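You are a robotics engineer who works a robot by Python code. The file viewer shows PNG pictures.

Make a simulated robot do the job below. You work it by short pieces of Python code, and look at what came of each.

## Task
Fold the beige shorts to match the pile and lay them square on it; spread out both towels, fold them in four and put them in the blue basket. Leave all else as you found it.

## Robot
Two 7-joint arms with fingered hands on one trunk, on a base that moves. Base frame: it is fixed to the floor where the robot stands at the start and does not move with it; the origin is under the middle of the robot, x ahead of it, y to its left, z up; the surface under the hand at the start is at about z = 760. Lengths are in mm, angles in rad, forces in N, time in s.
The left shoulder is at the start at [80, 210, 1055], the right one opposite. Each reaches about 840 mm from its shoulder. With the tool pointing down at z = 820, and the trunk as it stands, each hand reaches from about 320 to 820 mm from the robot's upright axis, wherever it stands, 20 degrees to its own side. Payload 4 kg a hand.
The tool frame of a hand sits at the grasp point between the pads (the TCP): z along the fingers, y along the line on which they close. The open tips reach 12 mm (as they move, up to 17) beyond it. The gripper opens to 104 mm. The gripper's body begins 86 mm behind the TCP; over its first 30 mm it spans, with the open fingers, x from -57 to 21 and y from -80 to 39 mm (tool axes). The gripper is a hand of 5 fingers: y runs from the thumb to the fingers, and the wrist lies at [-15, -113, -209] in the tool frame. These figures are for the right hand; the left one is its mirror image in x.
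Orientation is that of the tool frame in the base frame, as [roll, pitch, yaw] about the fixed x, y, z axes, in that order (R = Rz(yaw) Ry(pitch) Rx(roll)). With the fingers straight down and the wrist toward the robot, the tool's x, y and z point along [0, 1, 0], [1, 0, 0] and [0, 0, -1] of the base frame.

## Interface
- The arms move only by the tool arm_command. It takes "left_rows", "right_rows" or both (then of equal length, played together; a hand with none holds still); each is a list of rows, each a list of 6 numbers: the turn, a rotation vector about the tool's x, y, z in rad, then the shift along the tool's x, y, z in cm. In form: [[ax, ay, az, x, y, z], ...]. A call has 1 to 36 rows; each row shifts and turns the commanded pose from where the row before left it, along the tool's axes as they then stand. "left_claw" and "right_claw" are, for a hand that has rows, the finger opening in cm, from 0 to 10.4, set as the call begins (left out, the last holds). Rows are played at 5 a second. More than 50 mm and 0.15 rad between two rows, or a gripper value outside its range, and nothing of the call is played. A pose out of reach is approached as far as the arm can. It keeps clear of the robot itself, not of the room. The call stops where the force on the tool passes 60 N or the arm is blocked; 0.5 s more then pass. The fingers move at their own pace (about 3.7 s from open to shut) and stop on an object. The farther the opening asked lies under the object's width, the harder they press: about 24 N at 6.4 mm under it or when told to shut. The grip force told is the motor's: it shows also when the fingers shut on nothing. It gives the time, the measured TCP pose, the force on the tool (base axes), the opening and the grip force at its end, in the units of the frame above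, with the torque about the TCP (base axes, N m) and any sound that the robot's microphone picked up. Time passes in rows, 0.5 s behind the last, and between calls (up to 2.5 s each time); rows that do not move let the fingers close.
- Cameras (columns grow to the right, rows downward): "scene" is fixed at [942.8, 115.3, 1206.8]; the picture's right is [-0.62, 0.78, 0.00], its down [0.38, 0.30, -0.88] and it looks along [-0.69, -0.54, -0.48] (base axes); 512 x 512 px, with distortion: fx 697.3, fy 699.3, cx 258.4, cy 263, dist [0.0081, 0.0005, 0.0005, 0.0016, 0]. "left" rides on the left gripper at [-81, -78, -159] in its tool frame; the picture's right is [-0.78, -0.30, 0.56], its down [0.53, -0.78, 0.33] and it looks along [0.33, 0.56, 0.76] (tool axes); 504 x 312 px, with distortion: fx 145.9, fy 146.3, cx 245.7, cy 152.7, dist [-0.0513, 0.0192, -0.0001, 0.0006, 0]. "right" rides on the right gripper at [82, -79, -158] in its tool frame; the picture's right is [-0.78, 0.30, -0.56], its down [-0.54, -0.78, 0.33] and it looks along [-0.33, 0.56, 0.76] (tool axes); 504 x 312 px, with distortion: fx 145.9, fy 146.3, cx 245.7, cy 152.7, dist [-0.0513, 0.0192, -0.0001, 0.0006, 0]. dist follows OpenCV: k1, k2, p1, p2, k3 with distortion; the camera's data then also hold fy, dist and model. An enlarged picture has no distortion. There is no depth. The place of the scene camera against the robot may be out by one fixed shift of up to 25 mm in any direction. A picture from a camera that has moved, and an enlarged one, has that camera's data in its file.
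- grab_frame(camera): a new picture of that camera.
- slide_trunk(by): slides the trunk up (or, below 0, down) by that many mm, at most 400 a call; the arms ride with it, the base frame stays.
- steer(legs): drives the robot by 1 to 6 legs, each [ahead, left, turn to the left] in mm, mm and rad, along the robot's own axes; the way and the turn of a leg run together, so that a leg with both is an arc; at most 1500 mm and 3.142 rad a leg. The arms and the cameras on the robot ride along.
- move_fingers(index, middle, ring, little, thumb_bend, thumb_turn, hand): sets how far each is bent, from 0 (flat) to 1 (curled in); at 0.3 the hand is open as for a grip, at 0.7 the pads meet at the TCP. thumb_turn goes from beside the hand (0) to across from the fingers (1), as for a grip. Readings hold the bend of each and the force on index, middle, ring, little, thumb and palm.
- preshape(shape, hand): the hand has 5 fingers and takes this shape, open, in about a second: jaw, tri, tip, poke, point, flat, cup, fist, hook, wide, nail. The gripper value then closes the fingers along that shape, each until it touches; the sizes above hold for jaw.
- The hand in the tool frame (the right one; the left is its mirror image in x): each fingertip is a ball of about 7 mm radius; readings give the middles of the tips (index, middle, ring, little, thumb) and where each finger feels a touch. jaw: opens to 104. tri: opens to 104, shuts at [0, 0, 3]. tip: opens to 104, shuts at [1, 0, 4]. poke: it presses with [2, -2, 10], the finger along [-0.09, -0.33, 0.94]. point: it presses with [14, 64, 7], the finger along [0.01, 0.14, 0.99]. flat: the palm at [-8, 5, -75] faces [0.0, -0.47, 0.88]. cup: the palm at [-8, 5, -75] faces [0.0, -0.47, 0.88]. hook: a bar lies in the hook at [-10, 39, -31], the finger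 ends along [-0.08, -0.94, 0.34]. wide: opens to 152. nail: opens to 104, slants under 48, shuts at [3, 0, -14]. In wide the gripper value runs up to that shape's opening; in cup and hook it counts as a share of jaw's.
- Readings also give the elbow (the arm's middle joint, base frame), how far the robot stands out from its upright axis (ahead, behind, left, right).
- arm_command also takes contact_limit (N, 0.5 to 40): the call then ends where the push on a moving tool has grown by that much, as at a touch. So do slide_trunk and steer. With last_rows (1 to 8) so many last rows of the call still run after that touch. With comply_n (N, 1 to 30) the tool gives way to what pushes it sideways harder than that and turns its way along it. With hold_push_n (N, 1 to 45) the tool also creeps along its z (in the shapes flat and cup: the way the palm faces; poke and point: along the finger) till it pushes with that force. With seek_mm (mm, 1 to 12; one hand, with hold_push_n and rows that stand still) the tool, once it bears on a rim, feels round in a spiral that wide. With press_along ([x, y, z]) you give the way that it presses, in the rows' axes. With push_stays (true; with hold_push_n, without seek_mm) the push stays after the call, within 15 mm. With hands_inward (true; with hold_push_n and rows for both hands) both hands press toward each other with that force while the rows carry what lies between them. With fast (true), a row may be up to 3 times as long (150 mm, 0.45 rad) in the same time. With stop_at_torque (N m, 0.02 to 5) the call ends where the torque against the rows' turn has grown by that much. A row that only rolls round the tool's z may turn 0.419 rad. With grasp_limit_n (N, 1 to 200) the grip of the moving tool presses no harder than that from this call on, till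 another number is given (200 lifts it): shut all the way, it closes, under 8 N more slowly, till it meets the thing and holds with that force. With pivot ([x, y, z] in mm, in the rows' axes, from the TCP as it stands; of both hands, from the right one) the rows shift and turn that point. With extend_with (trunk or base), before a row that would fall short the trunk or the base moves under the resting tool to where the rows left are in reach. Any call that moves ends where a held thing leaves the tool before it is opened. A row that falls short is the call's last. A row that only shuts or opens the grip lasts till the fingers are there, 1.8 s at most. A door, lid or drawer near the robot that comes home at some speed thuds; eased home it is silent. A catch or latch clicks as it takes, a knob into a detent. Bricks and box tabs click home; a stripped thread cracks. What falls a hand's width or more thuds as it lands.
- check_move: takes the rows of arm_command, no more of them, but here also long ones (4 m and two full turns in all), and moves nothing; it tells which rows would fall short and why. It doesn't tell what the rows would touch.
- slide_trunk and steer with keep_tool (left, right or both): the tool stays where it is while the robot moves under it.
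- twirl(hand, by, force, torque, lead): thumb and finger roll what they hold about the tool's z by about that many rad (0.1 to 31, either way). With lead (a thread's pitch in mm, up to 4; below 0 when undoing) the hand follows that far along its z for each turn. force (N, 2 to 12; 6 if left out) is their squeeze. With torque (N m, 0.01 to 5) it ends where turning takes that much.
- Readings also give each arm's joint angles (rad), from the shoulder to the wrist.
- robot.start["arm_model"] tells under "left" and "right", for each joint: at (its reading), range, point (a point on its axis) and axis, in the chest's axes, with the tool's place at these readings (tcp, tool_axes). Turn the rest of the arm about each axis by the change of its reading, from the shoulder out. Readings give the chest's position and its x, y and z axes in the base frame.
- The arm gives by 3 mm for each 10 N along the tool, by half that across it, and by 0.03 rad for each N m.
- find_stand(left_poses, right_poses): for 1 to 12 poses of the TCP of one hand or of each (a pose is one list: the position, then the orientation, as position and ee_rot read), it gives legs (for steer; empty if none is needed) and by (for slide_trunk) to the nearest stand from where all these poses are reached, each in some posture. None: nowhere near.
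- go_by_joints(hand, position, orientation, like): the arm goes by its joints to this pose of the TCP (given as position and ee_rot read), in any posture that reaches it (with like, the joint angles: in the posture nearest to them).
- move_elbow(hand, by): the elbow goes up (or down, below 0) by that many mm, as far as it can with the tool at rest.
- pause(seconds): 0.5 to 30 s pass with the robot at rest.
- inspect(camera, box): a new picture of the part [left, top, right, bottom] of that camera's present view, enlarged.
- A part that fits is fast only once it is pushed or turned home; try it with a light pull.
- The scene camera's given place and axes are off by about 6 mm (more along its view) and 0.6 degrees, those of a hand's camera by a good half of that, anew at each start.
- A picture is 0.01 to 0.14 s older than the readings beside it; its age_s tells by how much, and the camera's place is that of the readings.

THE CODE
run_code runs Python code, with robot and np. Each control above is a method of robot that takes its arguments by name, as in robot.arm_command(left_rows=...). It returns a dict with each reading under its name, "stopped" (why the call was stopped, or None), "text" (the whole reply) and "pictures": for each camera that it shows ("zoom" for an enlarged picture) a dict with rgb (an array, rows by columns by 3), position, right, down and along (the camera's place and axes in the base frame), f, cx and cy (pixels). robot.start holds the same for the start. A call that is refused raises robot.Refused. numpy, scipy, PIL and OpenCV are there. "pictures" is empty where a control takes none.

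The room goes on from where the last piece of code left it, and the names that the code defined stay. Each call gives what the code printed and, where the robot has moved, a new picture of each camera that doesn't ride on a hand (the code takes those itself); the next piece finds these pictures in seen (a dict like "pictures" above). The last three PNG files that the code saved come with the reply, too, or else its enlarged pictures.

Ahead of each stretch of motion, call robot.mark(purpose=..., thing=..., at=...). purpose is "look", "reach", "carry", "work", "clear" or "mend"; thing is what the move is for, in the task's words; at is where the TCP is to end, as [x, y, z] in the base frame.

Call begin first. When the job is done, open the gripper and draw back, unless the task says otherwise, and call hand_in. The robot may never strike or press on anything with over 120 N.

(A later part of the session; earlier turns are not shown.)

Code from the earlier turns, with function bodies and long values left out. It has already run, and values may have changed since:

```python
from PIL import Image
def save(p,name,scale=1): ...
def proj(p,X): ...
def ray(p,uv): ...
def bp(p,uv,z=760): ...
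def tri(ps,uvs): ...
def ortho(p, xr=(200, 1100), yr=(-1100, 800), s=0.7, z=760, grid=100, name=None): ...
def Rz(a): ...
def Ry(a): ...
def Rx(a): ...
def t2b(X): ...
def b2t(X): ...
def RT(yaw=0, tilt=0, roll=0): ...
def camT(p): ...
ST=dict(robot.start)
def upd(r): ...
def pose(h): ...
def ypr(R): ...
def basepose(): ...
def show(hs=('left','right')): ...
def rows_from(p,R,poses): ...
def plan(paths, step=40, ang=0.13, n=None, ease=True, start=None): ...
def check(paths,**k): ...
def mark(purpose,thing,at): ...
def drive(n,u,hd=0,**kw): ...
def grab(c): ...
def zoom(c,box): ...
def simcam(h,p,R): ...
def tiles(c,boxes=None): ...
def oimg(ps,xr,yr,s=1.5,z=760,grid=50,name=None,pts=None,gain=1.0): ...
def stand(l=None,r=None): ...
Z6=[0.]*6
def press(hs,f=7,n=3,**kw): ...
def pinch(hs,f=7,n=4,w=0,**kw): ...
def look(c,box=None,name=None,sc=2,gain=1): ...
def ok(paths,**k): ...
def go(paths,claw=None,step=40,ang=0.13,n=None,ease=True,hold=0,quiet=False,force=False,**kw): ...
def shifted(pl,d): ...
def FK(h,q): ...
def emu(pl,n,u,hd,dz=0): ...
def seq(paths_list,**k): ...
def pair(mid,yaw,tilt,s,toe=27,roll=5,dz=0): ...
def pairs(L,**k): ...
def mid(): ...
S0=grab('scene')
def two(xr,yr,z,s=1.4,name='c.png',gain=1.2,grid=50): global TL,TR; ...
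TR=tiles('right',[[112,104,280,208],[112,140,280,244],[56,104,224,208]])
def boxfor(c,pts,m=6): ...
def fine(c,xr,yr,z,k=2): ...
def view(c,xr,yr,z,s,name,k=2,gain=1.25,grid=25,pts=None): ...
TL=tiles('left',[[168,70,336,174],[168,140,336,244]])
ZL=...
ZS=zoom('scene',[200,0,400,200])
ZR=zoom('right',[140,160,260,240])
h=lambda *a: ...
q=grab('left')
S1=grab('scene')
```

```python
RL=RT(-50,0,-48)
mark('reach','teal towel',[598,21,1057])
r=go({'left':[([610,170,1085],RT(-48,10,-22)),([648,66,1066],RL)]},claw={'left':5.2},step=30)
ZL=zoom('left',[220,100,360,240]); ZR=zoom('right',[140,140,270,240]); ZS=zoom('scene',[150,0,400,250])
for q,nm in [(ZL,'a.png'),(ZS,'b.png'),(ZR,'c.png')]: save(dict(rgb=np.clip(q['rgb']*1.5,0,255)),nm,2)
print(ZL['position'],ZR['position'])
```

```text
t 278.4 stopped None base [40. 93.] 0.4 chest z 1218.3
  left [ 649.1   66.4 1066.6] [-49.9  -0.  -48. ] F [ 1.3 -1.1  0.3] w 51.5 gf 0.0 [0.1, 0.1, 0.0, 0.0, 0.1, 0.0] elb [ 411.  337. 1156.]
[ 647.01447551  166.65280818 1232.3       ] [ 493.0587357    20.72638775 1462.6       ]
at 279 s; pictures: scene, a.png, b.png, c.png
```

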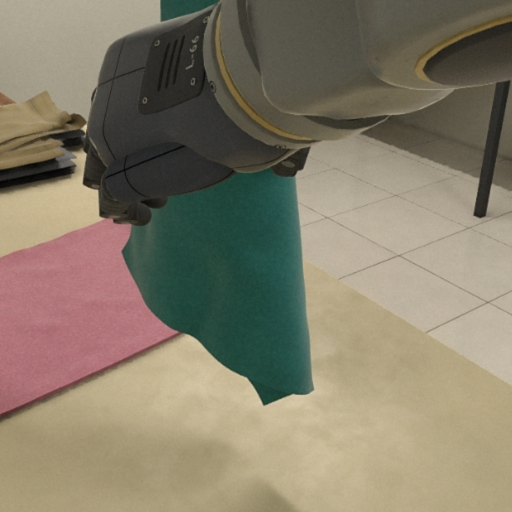

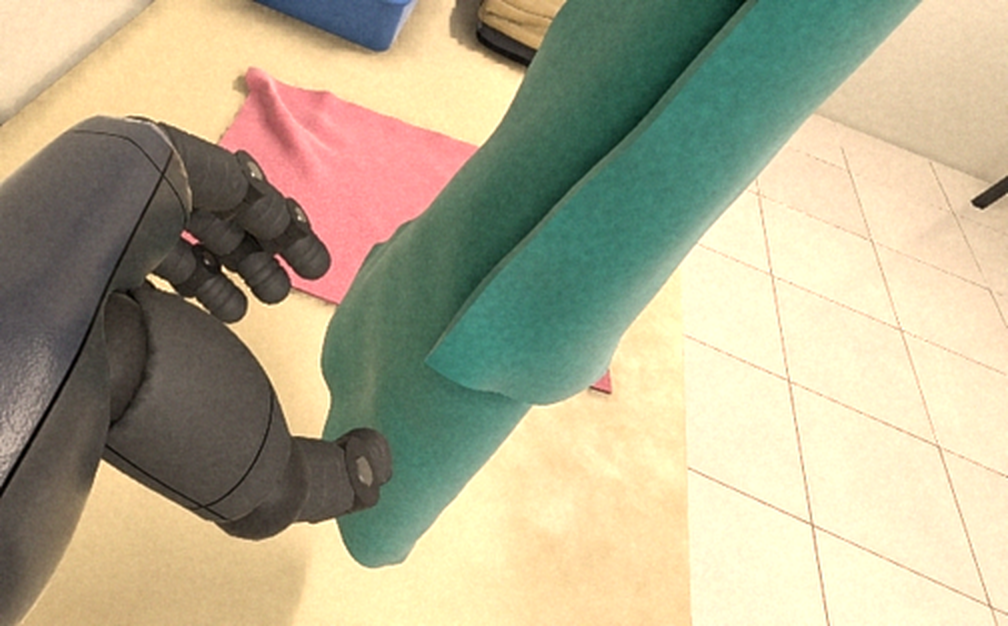

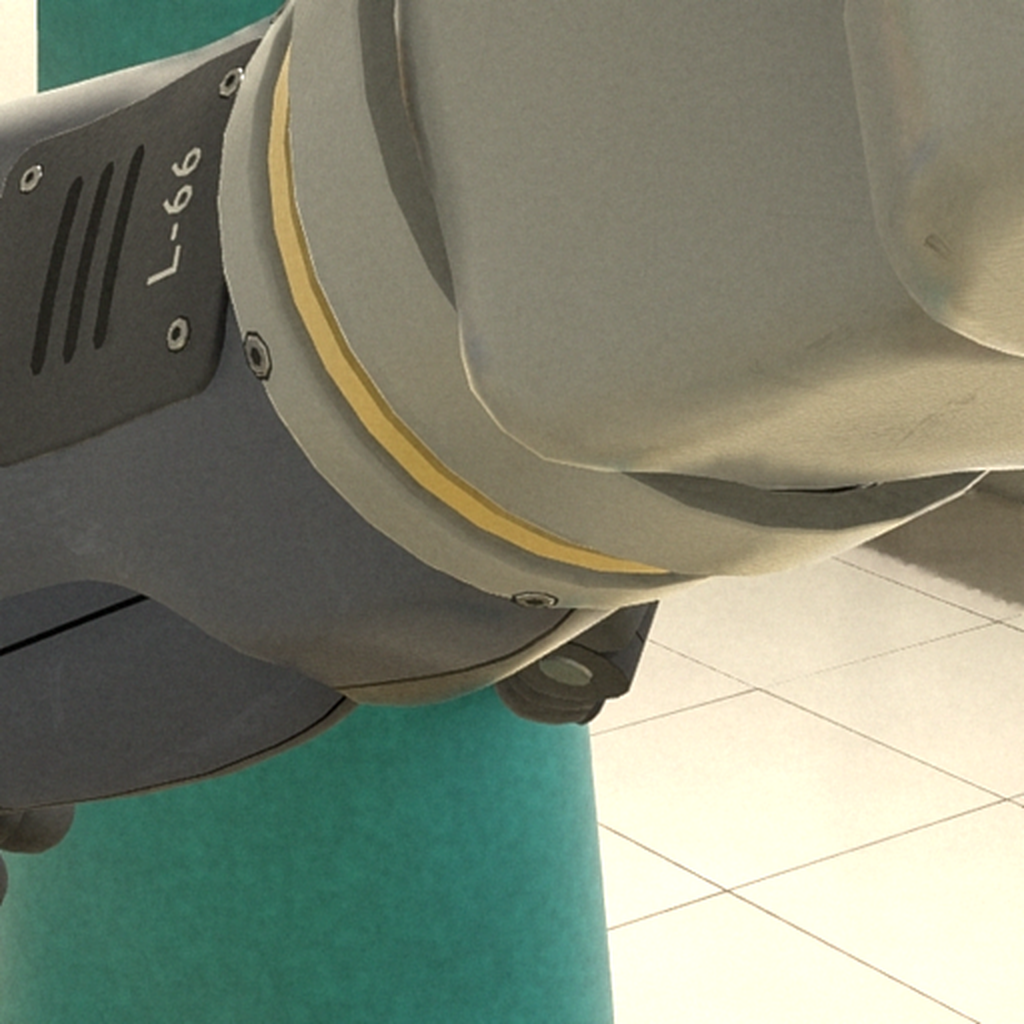

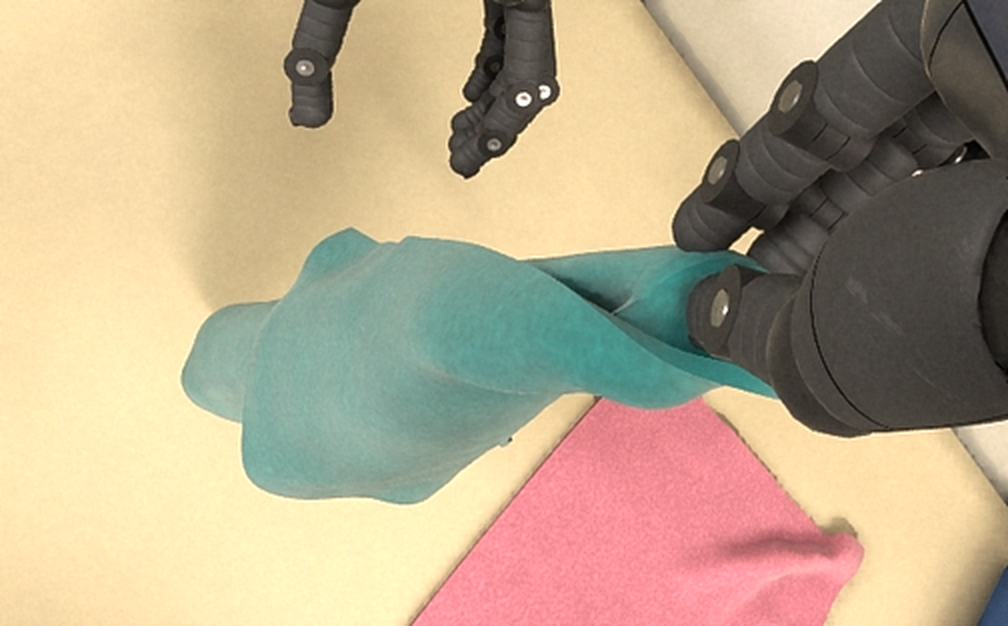

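```python
D,e=tri([ZL,ZR],[h(424,360),h(352,228)]); print(D,e)
print('hem',tri([ZL,ZR],[h(500,265),h(385,243)]), 'fingertip check',tri([ZL,ZR],[h(312,260),h(466,161)]), pose('left')[0]+pose('left')[1]@np.array(ST['left_fingertips'][0]))
tg=D+np.array([-17,-14,17]); print(tg)
assert np.linalg.norm(tg-[598,21,1057])<20
r=go({'left':[(tg,RL)]},step=18)
look('left',[220,120,340,240],'c.png',2,1.6)
r=upd(robot.arm_command(left_rows=[Z6]*3,left_claw=0)); show(); print(ST['left_fingertips'])
look('left',[220,120,340,240],'a.png',2,1.6); look('right',[140,140,270,240],'b.png',2,1.5);
```

```text
[ 609.78519788   41.68371335 1048.71699643] [3.9925827371353955, 3.992582737135308]
hem (array([ 604.60057305,   27.43749997, 1091.36003144]), [3.915468859071461, 3.915468859071391]) fingertip check (array([ 658.9832098 ,   38.82950662, 1070.32566779]), [2.7057652606383016, 2.7057652606380964]) [ 664.93385288   36.08906211 1067.83233986]
[ 592.78519788   27.68371335 1065.71699643]
t 281.4 stopped None base [40. 93.] 0.4 chest z 1219.6
  left [ 592.7   28.2 1065. ] [-49.9  -0.  -48. ] F [ 3.3 -2.6 -0.9] w 51.5 gf 0.2 [0.0, 0.1, 0.1, 0.0, 0.0, 0.0] elb [ 392.  367. 1114.]
t 285.2 stopped None base [40. 93.] 0.4 chest z 1219.6
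  left [ 592.4   28.  1065.2] [-49.9  -0.  -48. ] F [ 2.9 -3.1 -1. ] w 0.0 gf 24.0 [0.1, 0.0, 0.1, 0.1, 0.0, 0.0] elb [ 392.  367. 1113.]
  right [ 599.9  -20.6 1304.9] [25.1  0.1 -0.2] F [-1.6 -1.5  0.8] w 0.0 gf 24.5 [0.0, 0.0, 0.0, 0.0, 0.0, 0.0] elb [ 386. -247. 1291.]
[[-5.8, 4.1, 4.8], [11.9, -0.4, 2.7], [28.8, 0.5, -0.2], [42.6, 2.1, -12.0], [-0.6, -5.6, 2.0]]
at 286 s; pictures: scene, c.png, a.png, b.png
```

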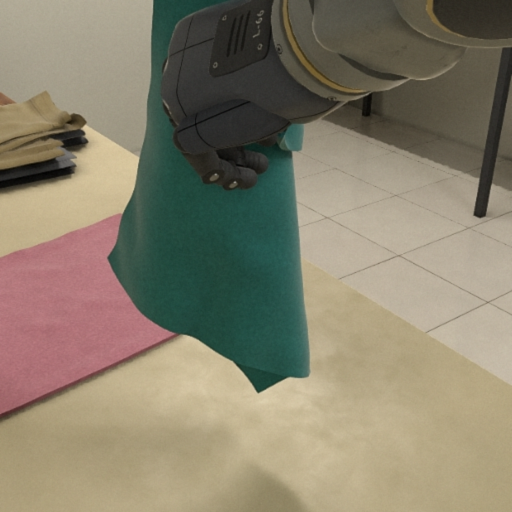

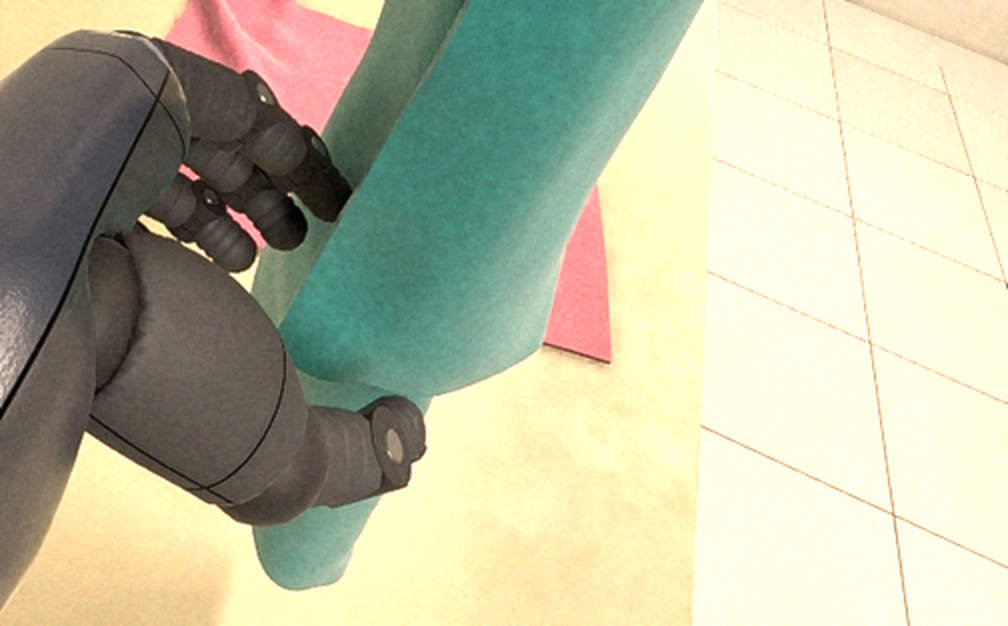

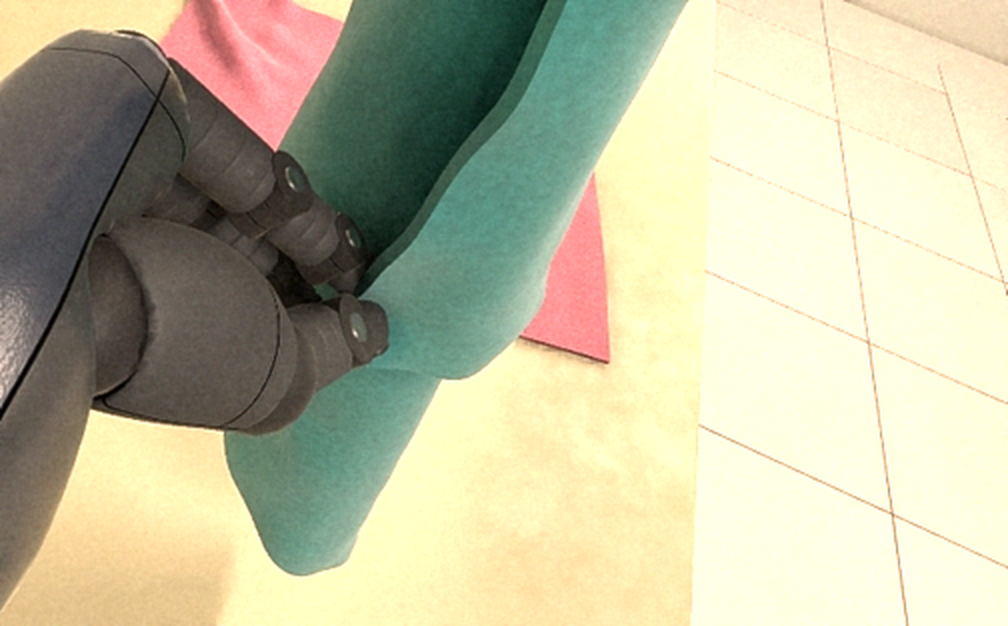

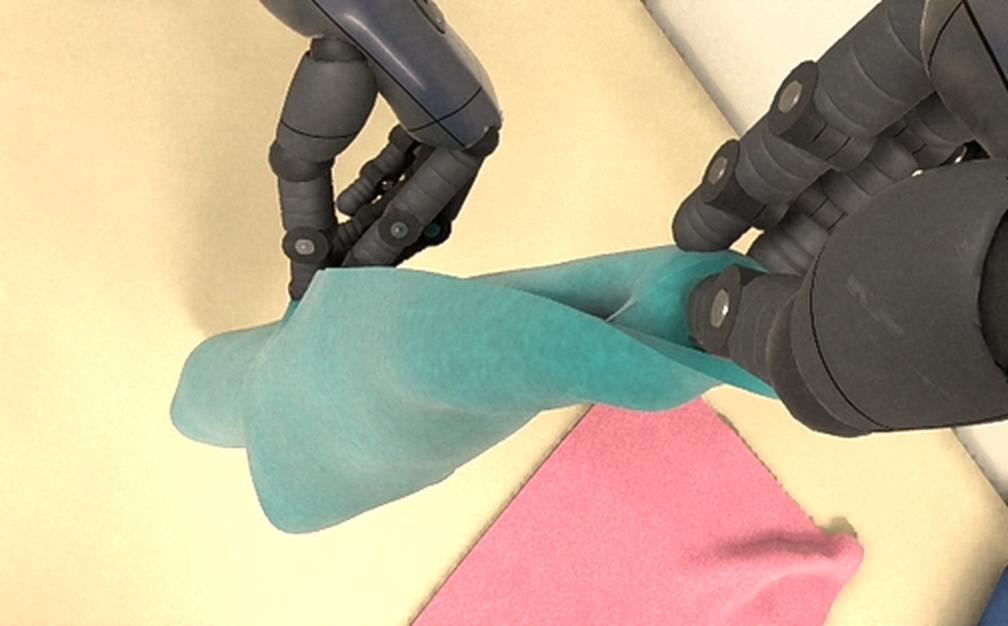

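```python
mark('work','teal towel',[640,225,1235])
pth={'left':[([605,105,1085],RT(-42,0,-35)),([625,185,1150],RT(-30,0,-15)),([640,222,1235],RT(-20,0,3))],'right':[([610,-20,1285],RT(22)),([625,-20,1258],RT(19)),([640,-20,1228],RT(16))]}
r=go(pth,step=25)
look('left');look('right');
```

```text
t 289.2 stopped None base [40. 93.] 0.4 chest z 1222.0
  left [ 638.5  221.7 1235.4] [-20.1   0.1   3.1] F [ 0.6 -1.8 -1.1] w 0.0 gf 24.1 [0.0, 0.0, 0.0, 0.0, 0.0, 0.0] elb [ 366.  458. 1284.]
  right [ 639.1  -19.5 1227.7] [15.9 -0.1  0.2] F [-2.2  0.9 -1.2] w 0.0 gf 23.8 [0.1, 0.0, 0.1, 0.1, 0.0, 0.0] elb [ 391. -253. 1249.]
at 290 s; pictures: scene, left.png, right.png
```

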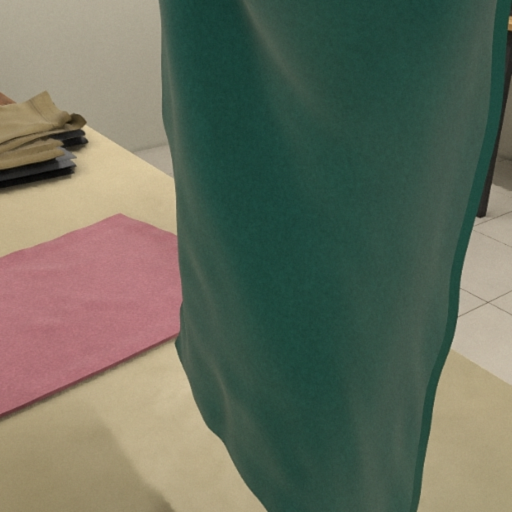

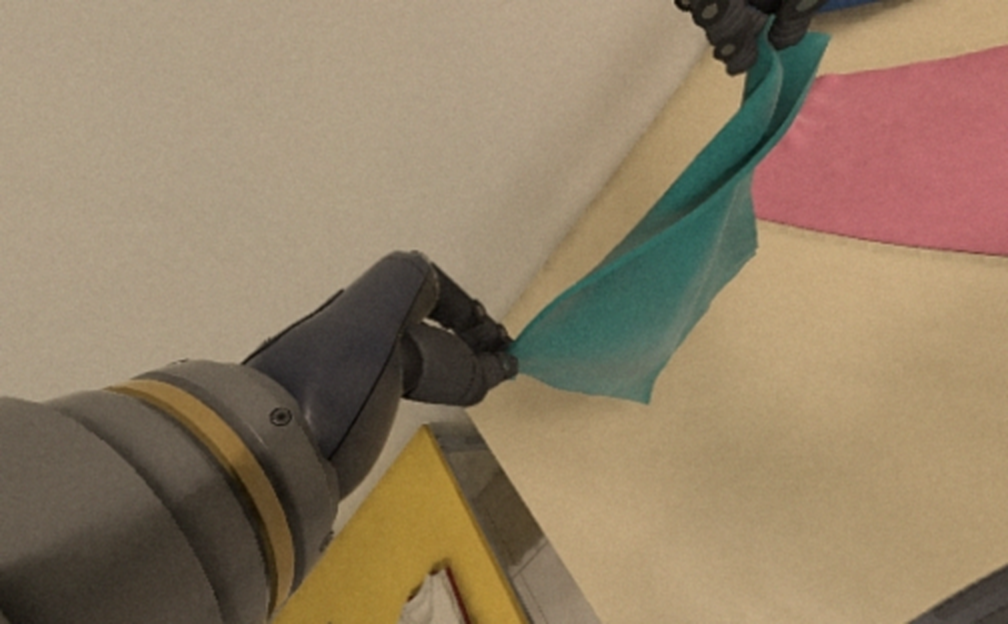

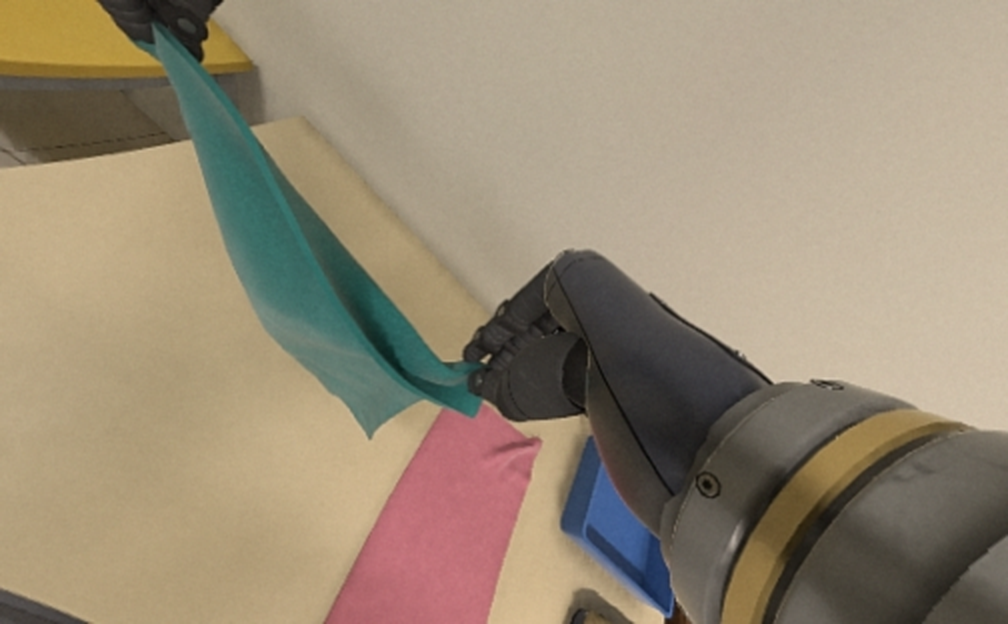

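```python
def LP(n,z,dn=0,dz=0,u=140,s=243,yl=-18,yr=16,t=0): return {'left':([n-dn/2,u+s/2,z+dz/2],RT(yl,t,2)),'right':([n+dn/2,u-s/2,z-dz/2],RT(yr,t))}
W1=[LP(860,1215,0,16)]
W2=[LP(835,1165,2,18),LP(770,1090,6,17),LP(650,955,12,14),LP(530,840,18,8),LP(455,783,21,0)]
cat=lambda W:{h_:[w[h_] for w in W] for h_ in ('left','right')}
print(seq([emu(cat(W1+W2),105,135,0)]))
print(seq([emu(cat(W1+W2),135,135,0)]))
```

```text
left hand would fall short: row 1 (row 1: joint 4 at its end (1 is at the shoulder); short by 9.0 mm and 0.0 rad; another posture of the arm reaches the last pose; with extend_with the robot looks for a place from which the rows are in reach) hand would fall short: row 1 (row 1: joint 4 at its end (1 is at the shoulder); short by 4.0 mm and 0.0 rad; another posture of the arm reaches the last pose; with extend_with the robot looks for a place from which the rows are in reach) 
every row is in reach
at 293 s; pictures: scene
```

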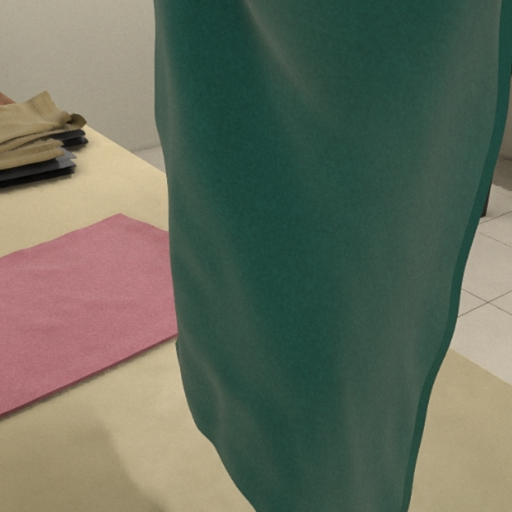

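```python
mark('work','teal towel',[465,18,783])
r=drive(137,135,0)
r=go(cat(W1),step=20)
ZL=grab('left');ZR=grab('right'); save(ZL,'a.png',2); save(ZR,'b.png',2)
```

```text
leg [ 9.6879e+01  4.1934e+01 -7.0000e-03]
t 294.7 stopped None base [138. 133.] 0.2 chest z 1222.0
  left [ 736.6  260.  1235.3] [-20.6   0.1   3. ] F [ 1.3 -1.4 -0.3] w 0.0 gf 24.2 [0.0, 0.1, 0.0, 0.0, 0.0, 0.1] elb [ 466.  499. 1284.]
  right [ 735.9   19.  1228. ] [15.5 -0.1  0.2] F [-0.3 -0.2  0.9] w 0.0 gf 23.8 [0.0, 0.0, 0.0, 0.1, 0.0, 0.0] elb [ 485. -213. 1249.]
t 297.7 stopped None base [137. 133.] 0.2 chest z 1222.0
  left [ 860.2  260.  1223.1] [-18.2  -0.3   2. ] F [0.5 0.1 0.2] w 0.0 gf 24.1 [0.0, 0.0, 0.1, 0.0, 0.0, 0.1] elb [ 503.  401. 1297.]
  right [ 859.8   18.3 1206.6] [16.1  0.   0. ] F [-0.7  1.1  1.5] w 0.0 gf 24.6 [0.0, 0.0, 0.1, 0.0, 0.0, 0.0] elb [ 509. -133. 1270.]
at 298 s; pictures: scene, a.png, b.png
```

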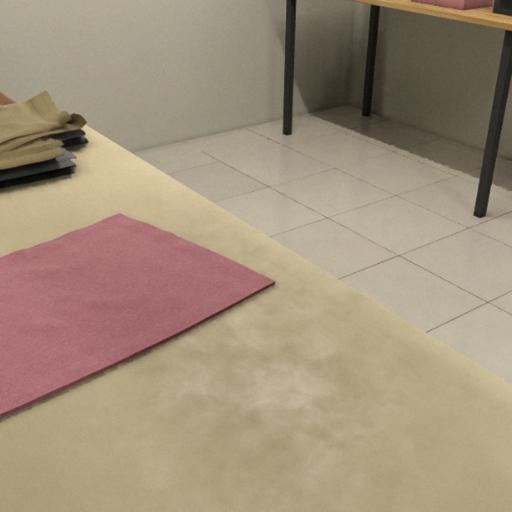

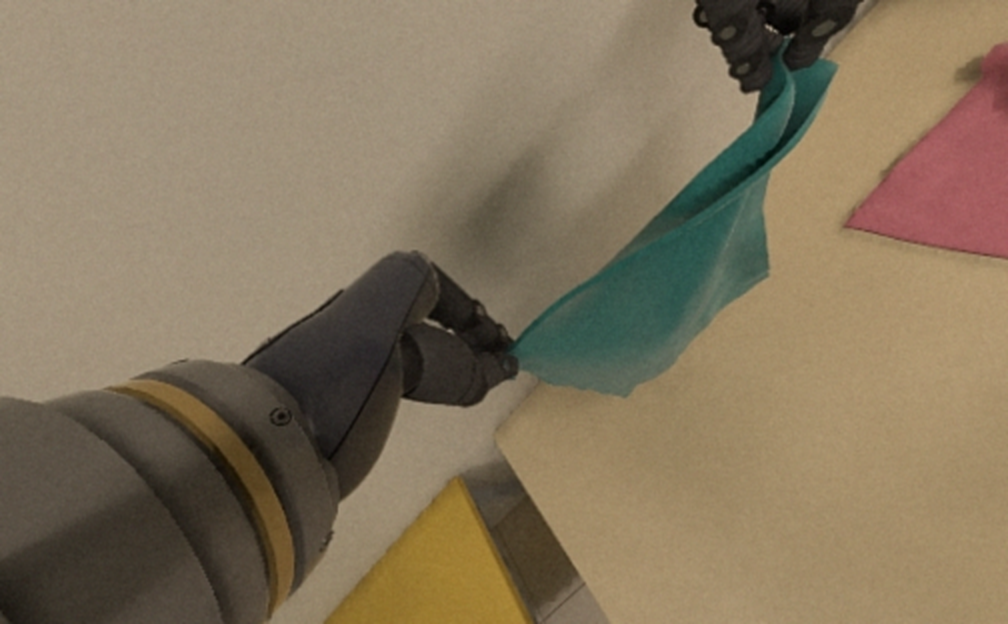

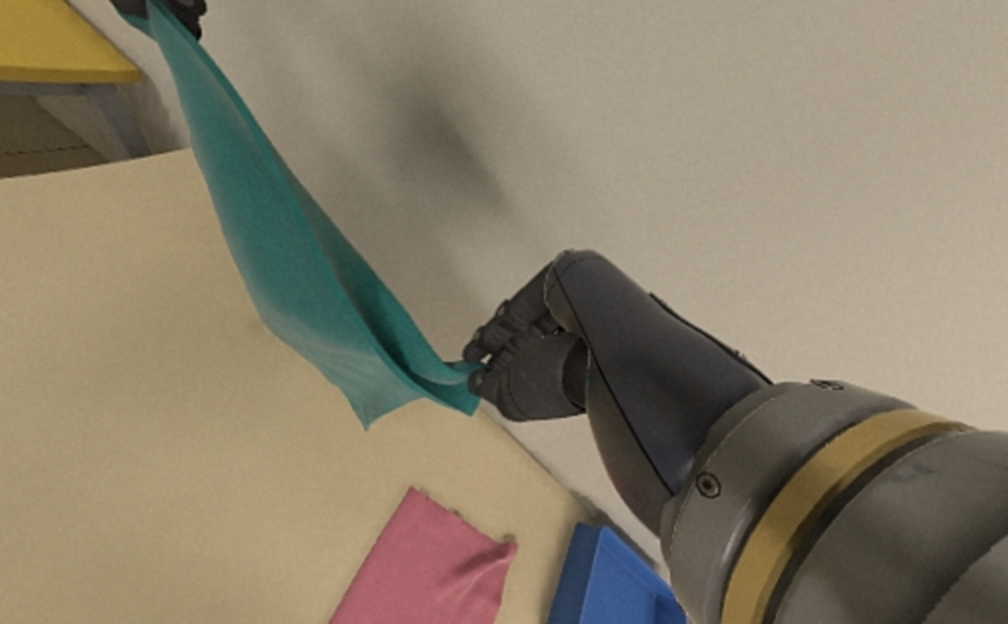

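```python
print(tri([ZL,ZR],[h(768,276),h(366,430)]),tri([ZL,ZR],[h(627,396),h(268,328)]))
look('left',[270,100,410,220],'a.png',2,1.6);look('right',[110,130,230,230],'b.png',2,1.6);
```

```text
(array([831.73541167,  -9.75473108, 856.61413951]), [4.020916802458987, 4.020916802459041]) (array([905.94018111, 283.67351699, 523.75671781]), [16.248887458464047, 16.248887458463848])
at 299 s; pictures: a.png, b.png
```

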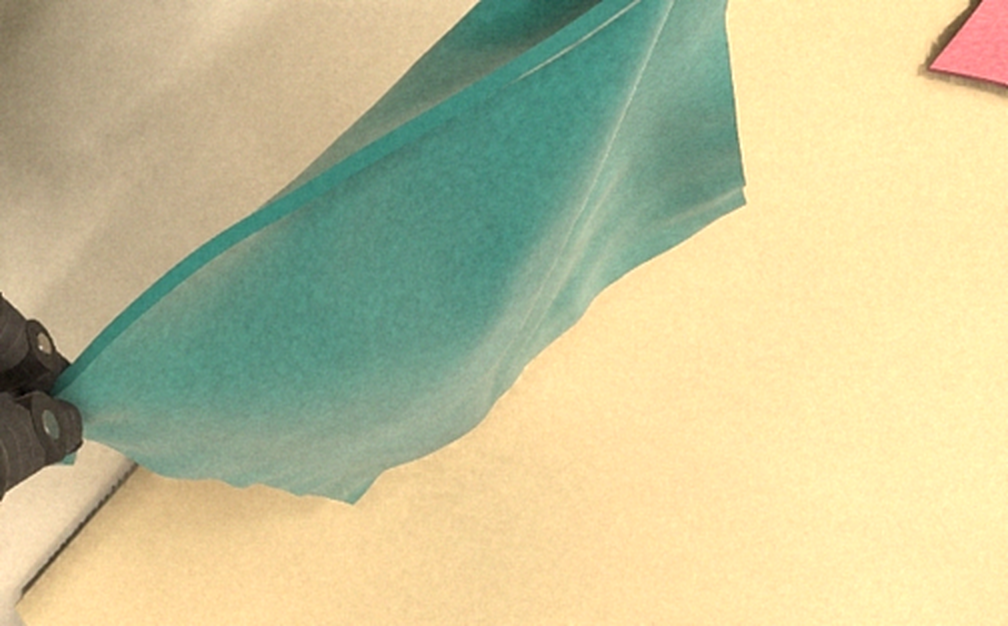

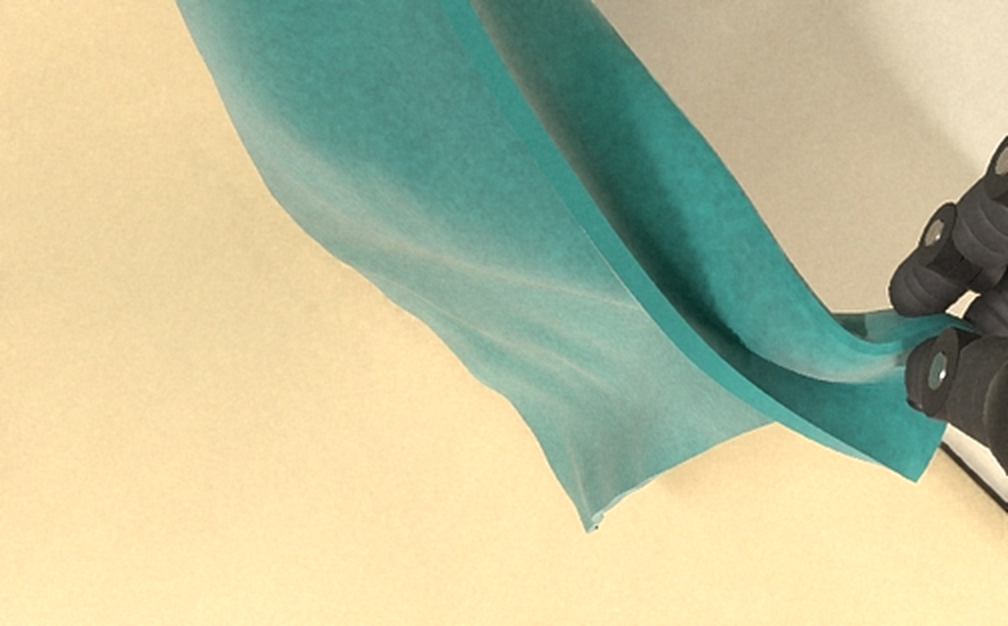

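```python
W2=[LP(858,1165,0,17),LP(828,1120,3,18),LP(760,1045,7,17),LP(640,925,12,14),LP(530,830,18,8),LP(455,782,21,0)]
r=go(cat(W2),step=24)
look('scene',None,'a.png',2,1.2)
mark('clear','teal towel',[560,-80,960])
r=upd(robot.arm_command(left_rows=[Z6]*3,right_rows=[Z6]*3,left_claw=4.0,right_claw=4.6))
r=go({'left':[([440,270,822],RT(-18,0,2)),([560,350,960],RT(-5))],'right':[([462,12,822],RT(16)),([560,-80,960],RT(5))]},step=35)
two((330,950),(-130,390),763,s=1.45)
print(TL[0]['position'],TR[0]['position'])
```

```text
t 305.9 stopped None base [137. 133.] 0.2 chest z 1222.3
  left [445.2 259.1 780.3] [-17.7   0.1   1.8] F [ 1.9 -0.2  3.5] w 0.0 gf 24.3 [0.0, 0.0, 0.1, 0.0, 0.1, 0.1] elb [ 253.  585. 1048.]
  right [466.2  19.7 781.5] [16.1  0.   0. ] F [-0.9  1.1  0.9] w 0.0 gf 24.0 [0.0, 0.0, 0.0, 0.0, 0.1, 0.1] elb [ 218. -290. 1010.]
t 311.1 stopped None base [137. 133.] 0.2 chest z 1221.9
  left [559.6 349.5 960.6] [-5.   0.4 -0.1] F [ 0.8 -0.8  1.6] w 41.4 gf 0.1 [0.0, 0.0, 0.0, 0.0, 0.1, 0.0] elb [ 282.  627. 1150.]
  right [559.4 -80.6 960.3] [ 4.8 -0.  -0. ] F [-0.   0.8  0. ] w 46.2 gf 0.1 [0.0, 0.1, 0.0, 0.1, 0.0, 0.0] elb [ 270. -314. 1044.]
[ 473.1778483   275.13855397 1118.1       ] [ 473.91199103   -5.16959974 1118.5       ]
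at 311 s; pictures: scene, a.png, c.png
```

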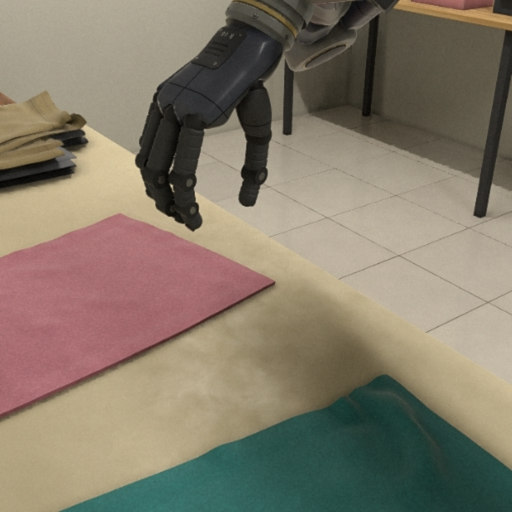

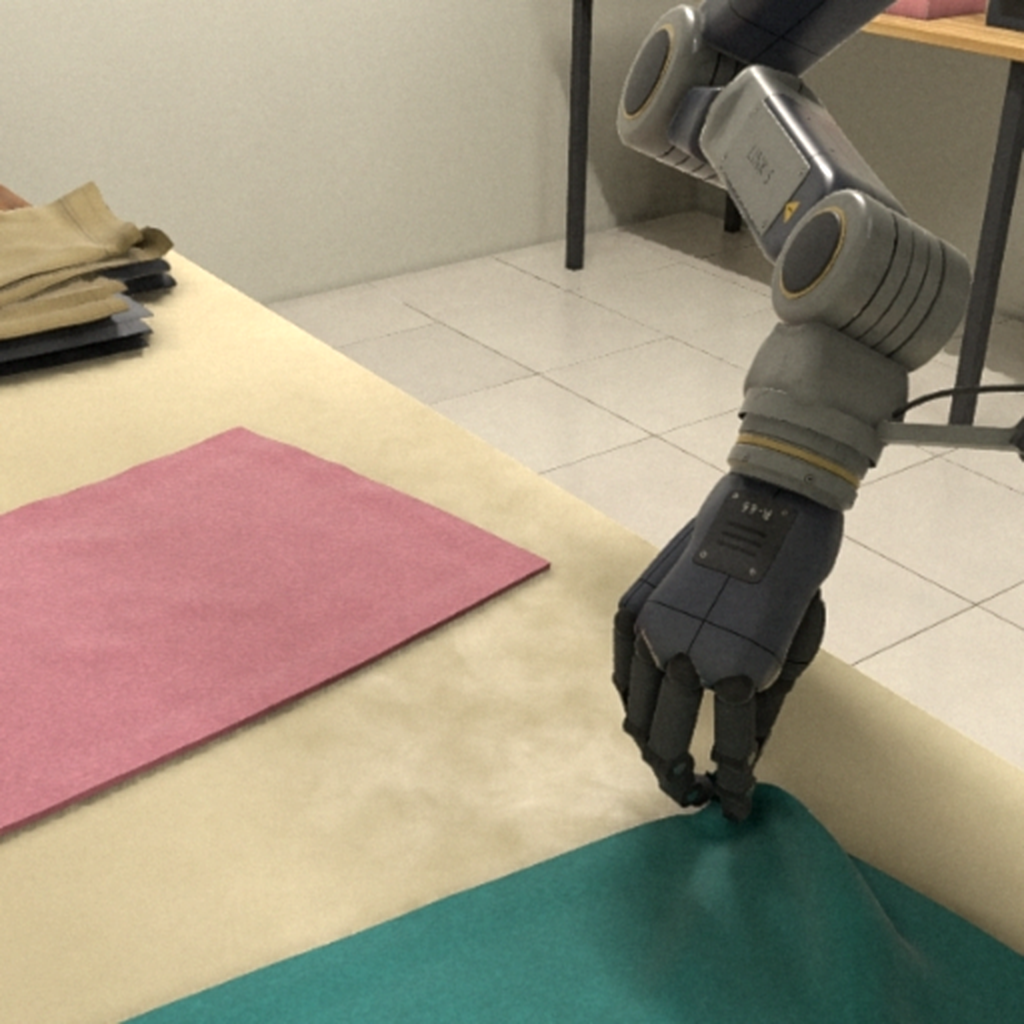

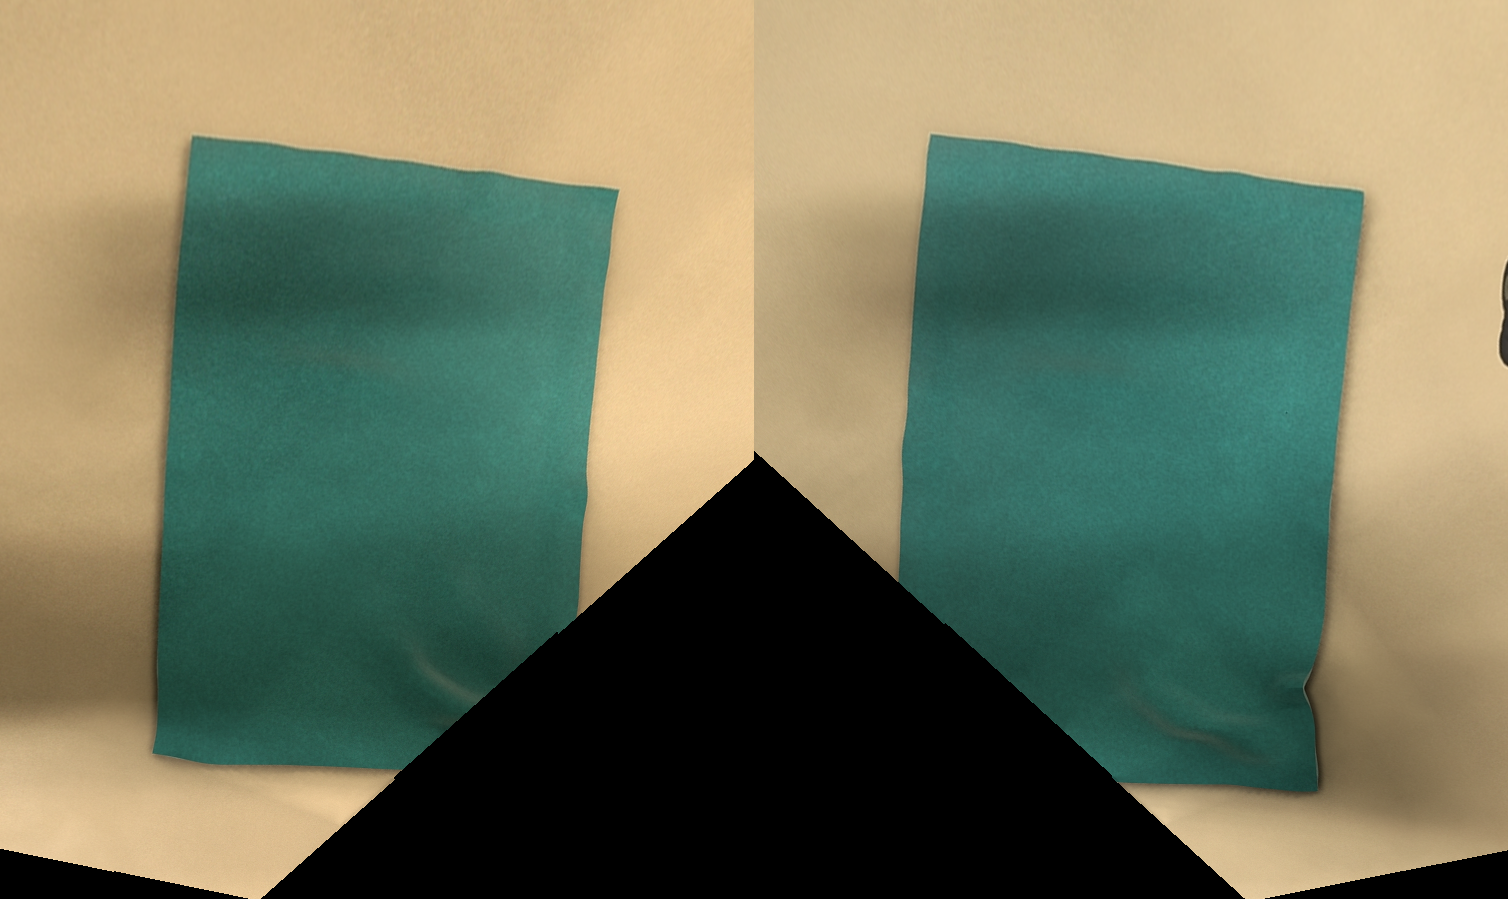

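```python
show()
print(ST.keys())
```

```text
t 311.1 stopped None base [137. 133.] 0.2 chest z 1221.9
  left [559.6 349.5 960.6] [-5.   0.4 -0.1] F [ 0.8 -0.8  1.6] w 41.4 gf 0.1 [0.0, 0.0, 0.0, 0.0, 0.1, 0.0] elb [ 282.  627. 1150.]
  right [559.4 -80.6 960.3] [ 4.8 -0.  -0. ] F [-0.   0.8  0. ] w 46.2 gf 0.1 [0.0, 0.1, 0.0, 0.1, 0.0, 0.0] elb [ 270. -314. 1044.]
dict_keys(['stopped', 'text', 'time', 'left_position', 'left_ee_rot', 'left_force', 'left_ft_torque', 'left_gripper_width', 'left_finger_force', 'left_shape', 'left_bend', 'left_finger forces', 'left_fingertips', 'left_joint angles', 'left_elbow', 'right_position', 'right_ee_rot', 'right_force', 'right_ft_torque', 'right_gripper_width', 'right_finger_force', 'right_shape', 'right_bend', 'right_finger forces', 'right_fingertips', 'right_joint angles', 'right_elbow', 'trunk travel left (down, up)', 'robot x, y, heading', 'stands out', 'chest position', 'chest axes', 'pictures', 'arm_model', "right joints allow a turn about the tool's z of", "left joints allow a turn about the tool's z of", 'left_mean force', 'right_mean force', 'right hand out of reach, approached as far as the arm can'])
at 311 s; pictures: none, as the robot has not moved
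```

```python
q=look('scene',name='a.png',sc=2)
two((330,950),(-150,400),762,s=1.3)
print(ST['left_fingertips'],ST['right_fingertips'],ST['trunk travel left (down, up)'],ST['stands out'])
```

```text
[[-5.7, 26.7, 4.0], [10.8, 26.8, 3.4], [27.6, 28.4, 1.2], [42.8, 30.1, -11.8], [0.9, -28.0, 2.0]] [[5.0, 30.1, 4.0], [-11.3, 30.4, 4.0], [-27.8, 31.3, 0.1], [-42.7, 31.7, -12.2], [-0.1, -30.9, 3.2]] [-597.0, 243.0] [490.0, 270.0, 560.0, 520.0]
at 311 s; pictures: a.png, c.png
```

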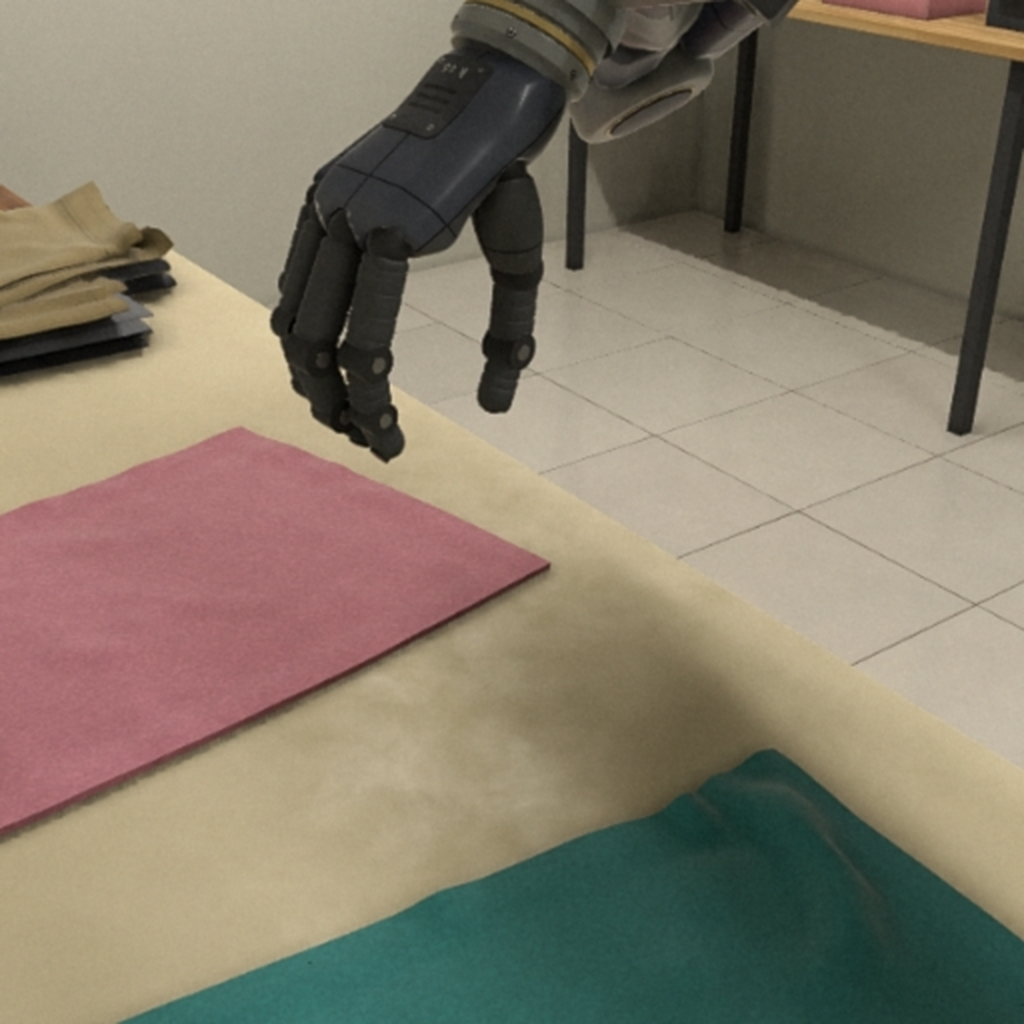

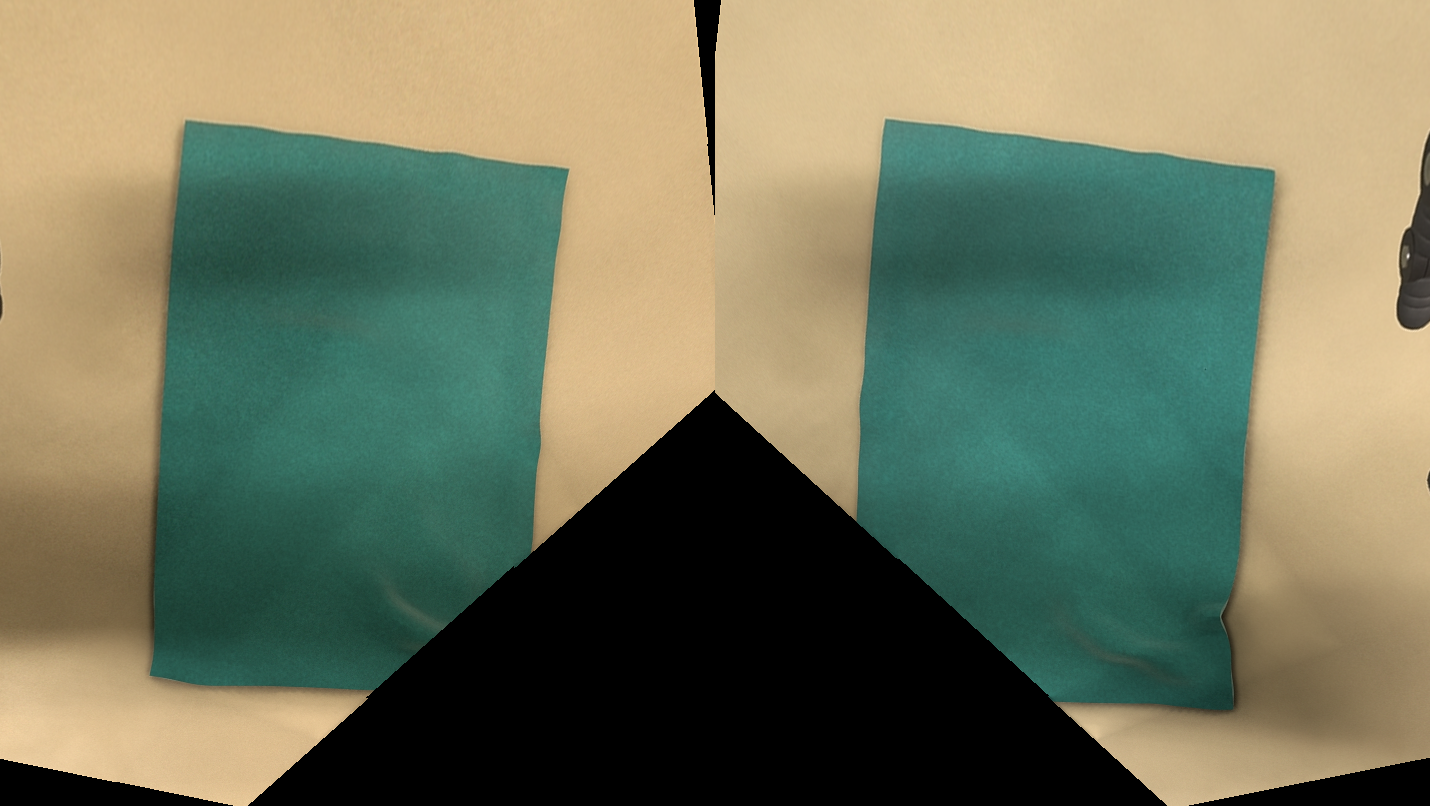

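```python
pL=np.array([644.5,248,775]); pR=np.array([613,16.5,775])
m1=(pL+pR)/2; s1=np.linalg.norm(pL-pR); y1=-np.degrees(np.arctan2(pL[0]-pR[0],pL[1]-pR[1])); print(m1,s1,y1)
A=pairs([(m1+[0,0,50],y1,2.5,s1),(m1,y1,2.5,s1)],toe=0,roll=5)
print(seq([A]))
def fdir(y): return np.array([np.cos(np.radians(y)),np.sin(np.radians(y)),0])
for yl,c in [(45,[620,200]),(45,[640,230]),(-45,[620,70]),(-45,[640,40])]:
    c=np.array(c+[0.]); f=fdir(yl)
    # c = centre of folded towel; TCP ends 75 behind the centre
    end=c-75*f+[0,0,785]
    Bp=pairs([(m1+[0,0,100],y1,2.5,s1),(m1+[0,0,190],y1,5,s1),(end+215*f+[0,0,180],yl,10,s1),(end+150*f+[0,0,135],yl,20,s1),(end,yl,35,s1),(end-50*f+[0,0,40],yl,30,s1)],toe=0,roll=5)
    y2=yl-90*np.sign(yl)
    Cp=pairs([(c+[0,0,850],y2,2.5,175),(c+[0,0,778],y2,2.5,175),(c+[0,0,920],y2,2.5,175)],toe=3,roll=8)
    print(yl,c,seq([A,Bp,Cp]))
```

```text
[628.75 132.25 775.  ] 233.633259618574 -7.748598564570041
every row is in reach 
45 [620. 200.   0.] every row is in reach 
45 [640. 230.   0.] every row is in reach 
-45 [620.  70.   0.] every row is in reach 
-45 [640.  40.   0.] every row is in reach
at 311 s; pictures: scene
```

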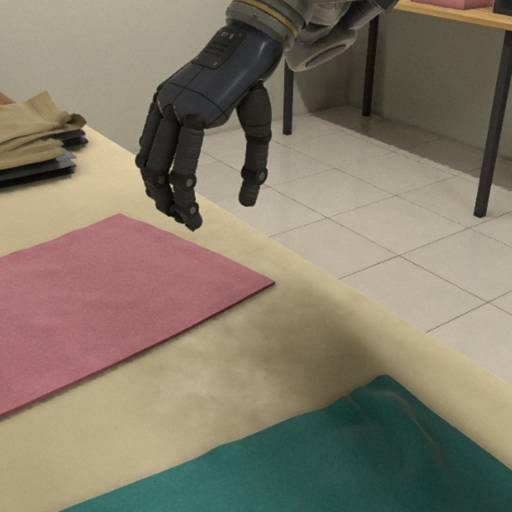

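```python
show()
mark('reach','teal towel',m1)
go(A,claw={'left':4.8,'right':4.8},step=40)
press(('left','right'),8,n=3)
pinch(('left','right'),8,n=3)
print(ST['left_fingertips'],ST['right_fingertips'])
two((380,900),(-100,350),762,s=1.5)
a=grab('left');b=grab('right')
Image.fromarray(np.hstack([a['rgb'],b['rgb']]).astype(np.uint8)).resize((1764,546),Image.LANCZOS).save('b.png')
```

```text
t 311.1 stopped None base [137. 133.] 0.2 chest z 1221.9
  left [559.6 349.5 960.6] [-5.   0.4 -0.1] F [ 0.8 -0.8  1.6] w 41.4 gf 0.1 [0.0, 0.0, 0.0, 0.0, 0.1, 0.0] elb [ 282.  627. 1150.]
  right [559.4 -80.6 960.3] [ 4.8 -0.  -0. ] F [-0.   0.8  0. ] w 46.2 gf 0.1 [0.0, 0.1, 0.0, 0.1, 0.0, 0.0] elb [ 270. -314. 1044.]
t 312.9 stopped None base [137. 133.] 0.2 chest z 1221.6
  left [643.2 248.3 775.3] [-7.8  2.1 -4.8] F [ 2.4 -0.9  2.8] w 47.6 gf 0.1 [0.1, 0.0, 0.1, 0.0, 0.0, 0.1] elb [ 359.  538. 1042.]
  right [612.7  17.1 775.3] [-7.8  2.4  5.2] F [ 0.4 -0.5  2.6] w 47.6 gf 0.0 [0.0, 0.0, 0.1, 0.0, 0.1, 0.0] elb [ 290. -228.  971.]
t 314.0 stopped None base [137. 133.] 0.2 chest z 1221.6
  left [643.3 248.2 775.2] [-7.8  2.1 -4.9] F [ 2.  -1.4  9.9] w 46.5 gf 0.0 [0.1, 0.1, 0.0, 0.1, 0.0, 0.0] elb [ 359.  537. 1043.]
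  right [612.7  16.9 774.9] [-7.8  2.2  5.3] F [-0.1 -0.7  8.7] w 46.8 gf 0.0 [0.0, 0.1, 0.0, 0.1, 0.1, 0.1] elb [ 290. -228.  971.]
t 316.9 stopped None base [137. 133.] 0.2 chest z 1221.5
  left [643.3 248.1 775.4] [-7.9  2.5 -4.8] F [ 0.6 -0.4  8.6] w 0.0 gf 24.0 [0.0, 0.0, 0.0, 0.1, 0.0, 0.0] elb [ 358.  538. 1041.]
  right [613.5  17.2 774.7] [-7.8  2.7  5.3] F [-0.1 -0.7  7.5] w 0.0 gf 23.8 [0.1, 0.0, 0.0, 0.0, 0.0, 0.0] elb [ 290. -228.  971.]
[[-7.7, 4.1, 5.1], [13.1, 2.0, 4.5], [27.5, 0.0, -0.1], [41.1, 1.8, -11.6], [-1.6, -12.2, 4.6]] [[6.9, 3.0, 4.3], [-11.3, 4.9, 4.0], [-27.7, 0.3, 0.0], [-42.6, 1.2, -11.6], [1.0, -11.7, 2.3]]
at 317 s; pictures: scene, c.png, b.png
```

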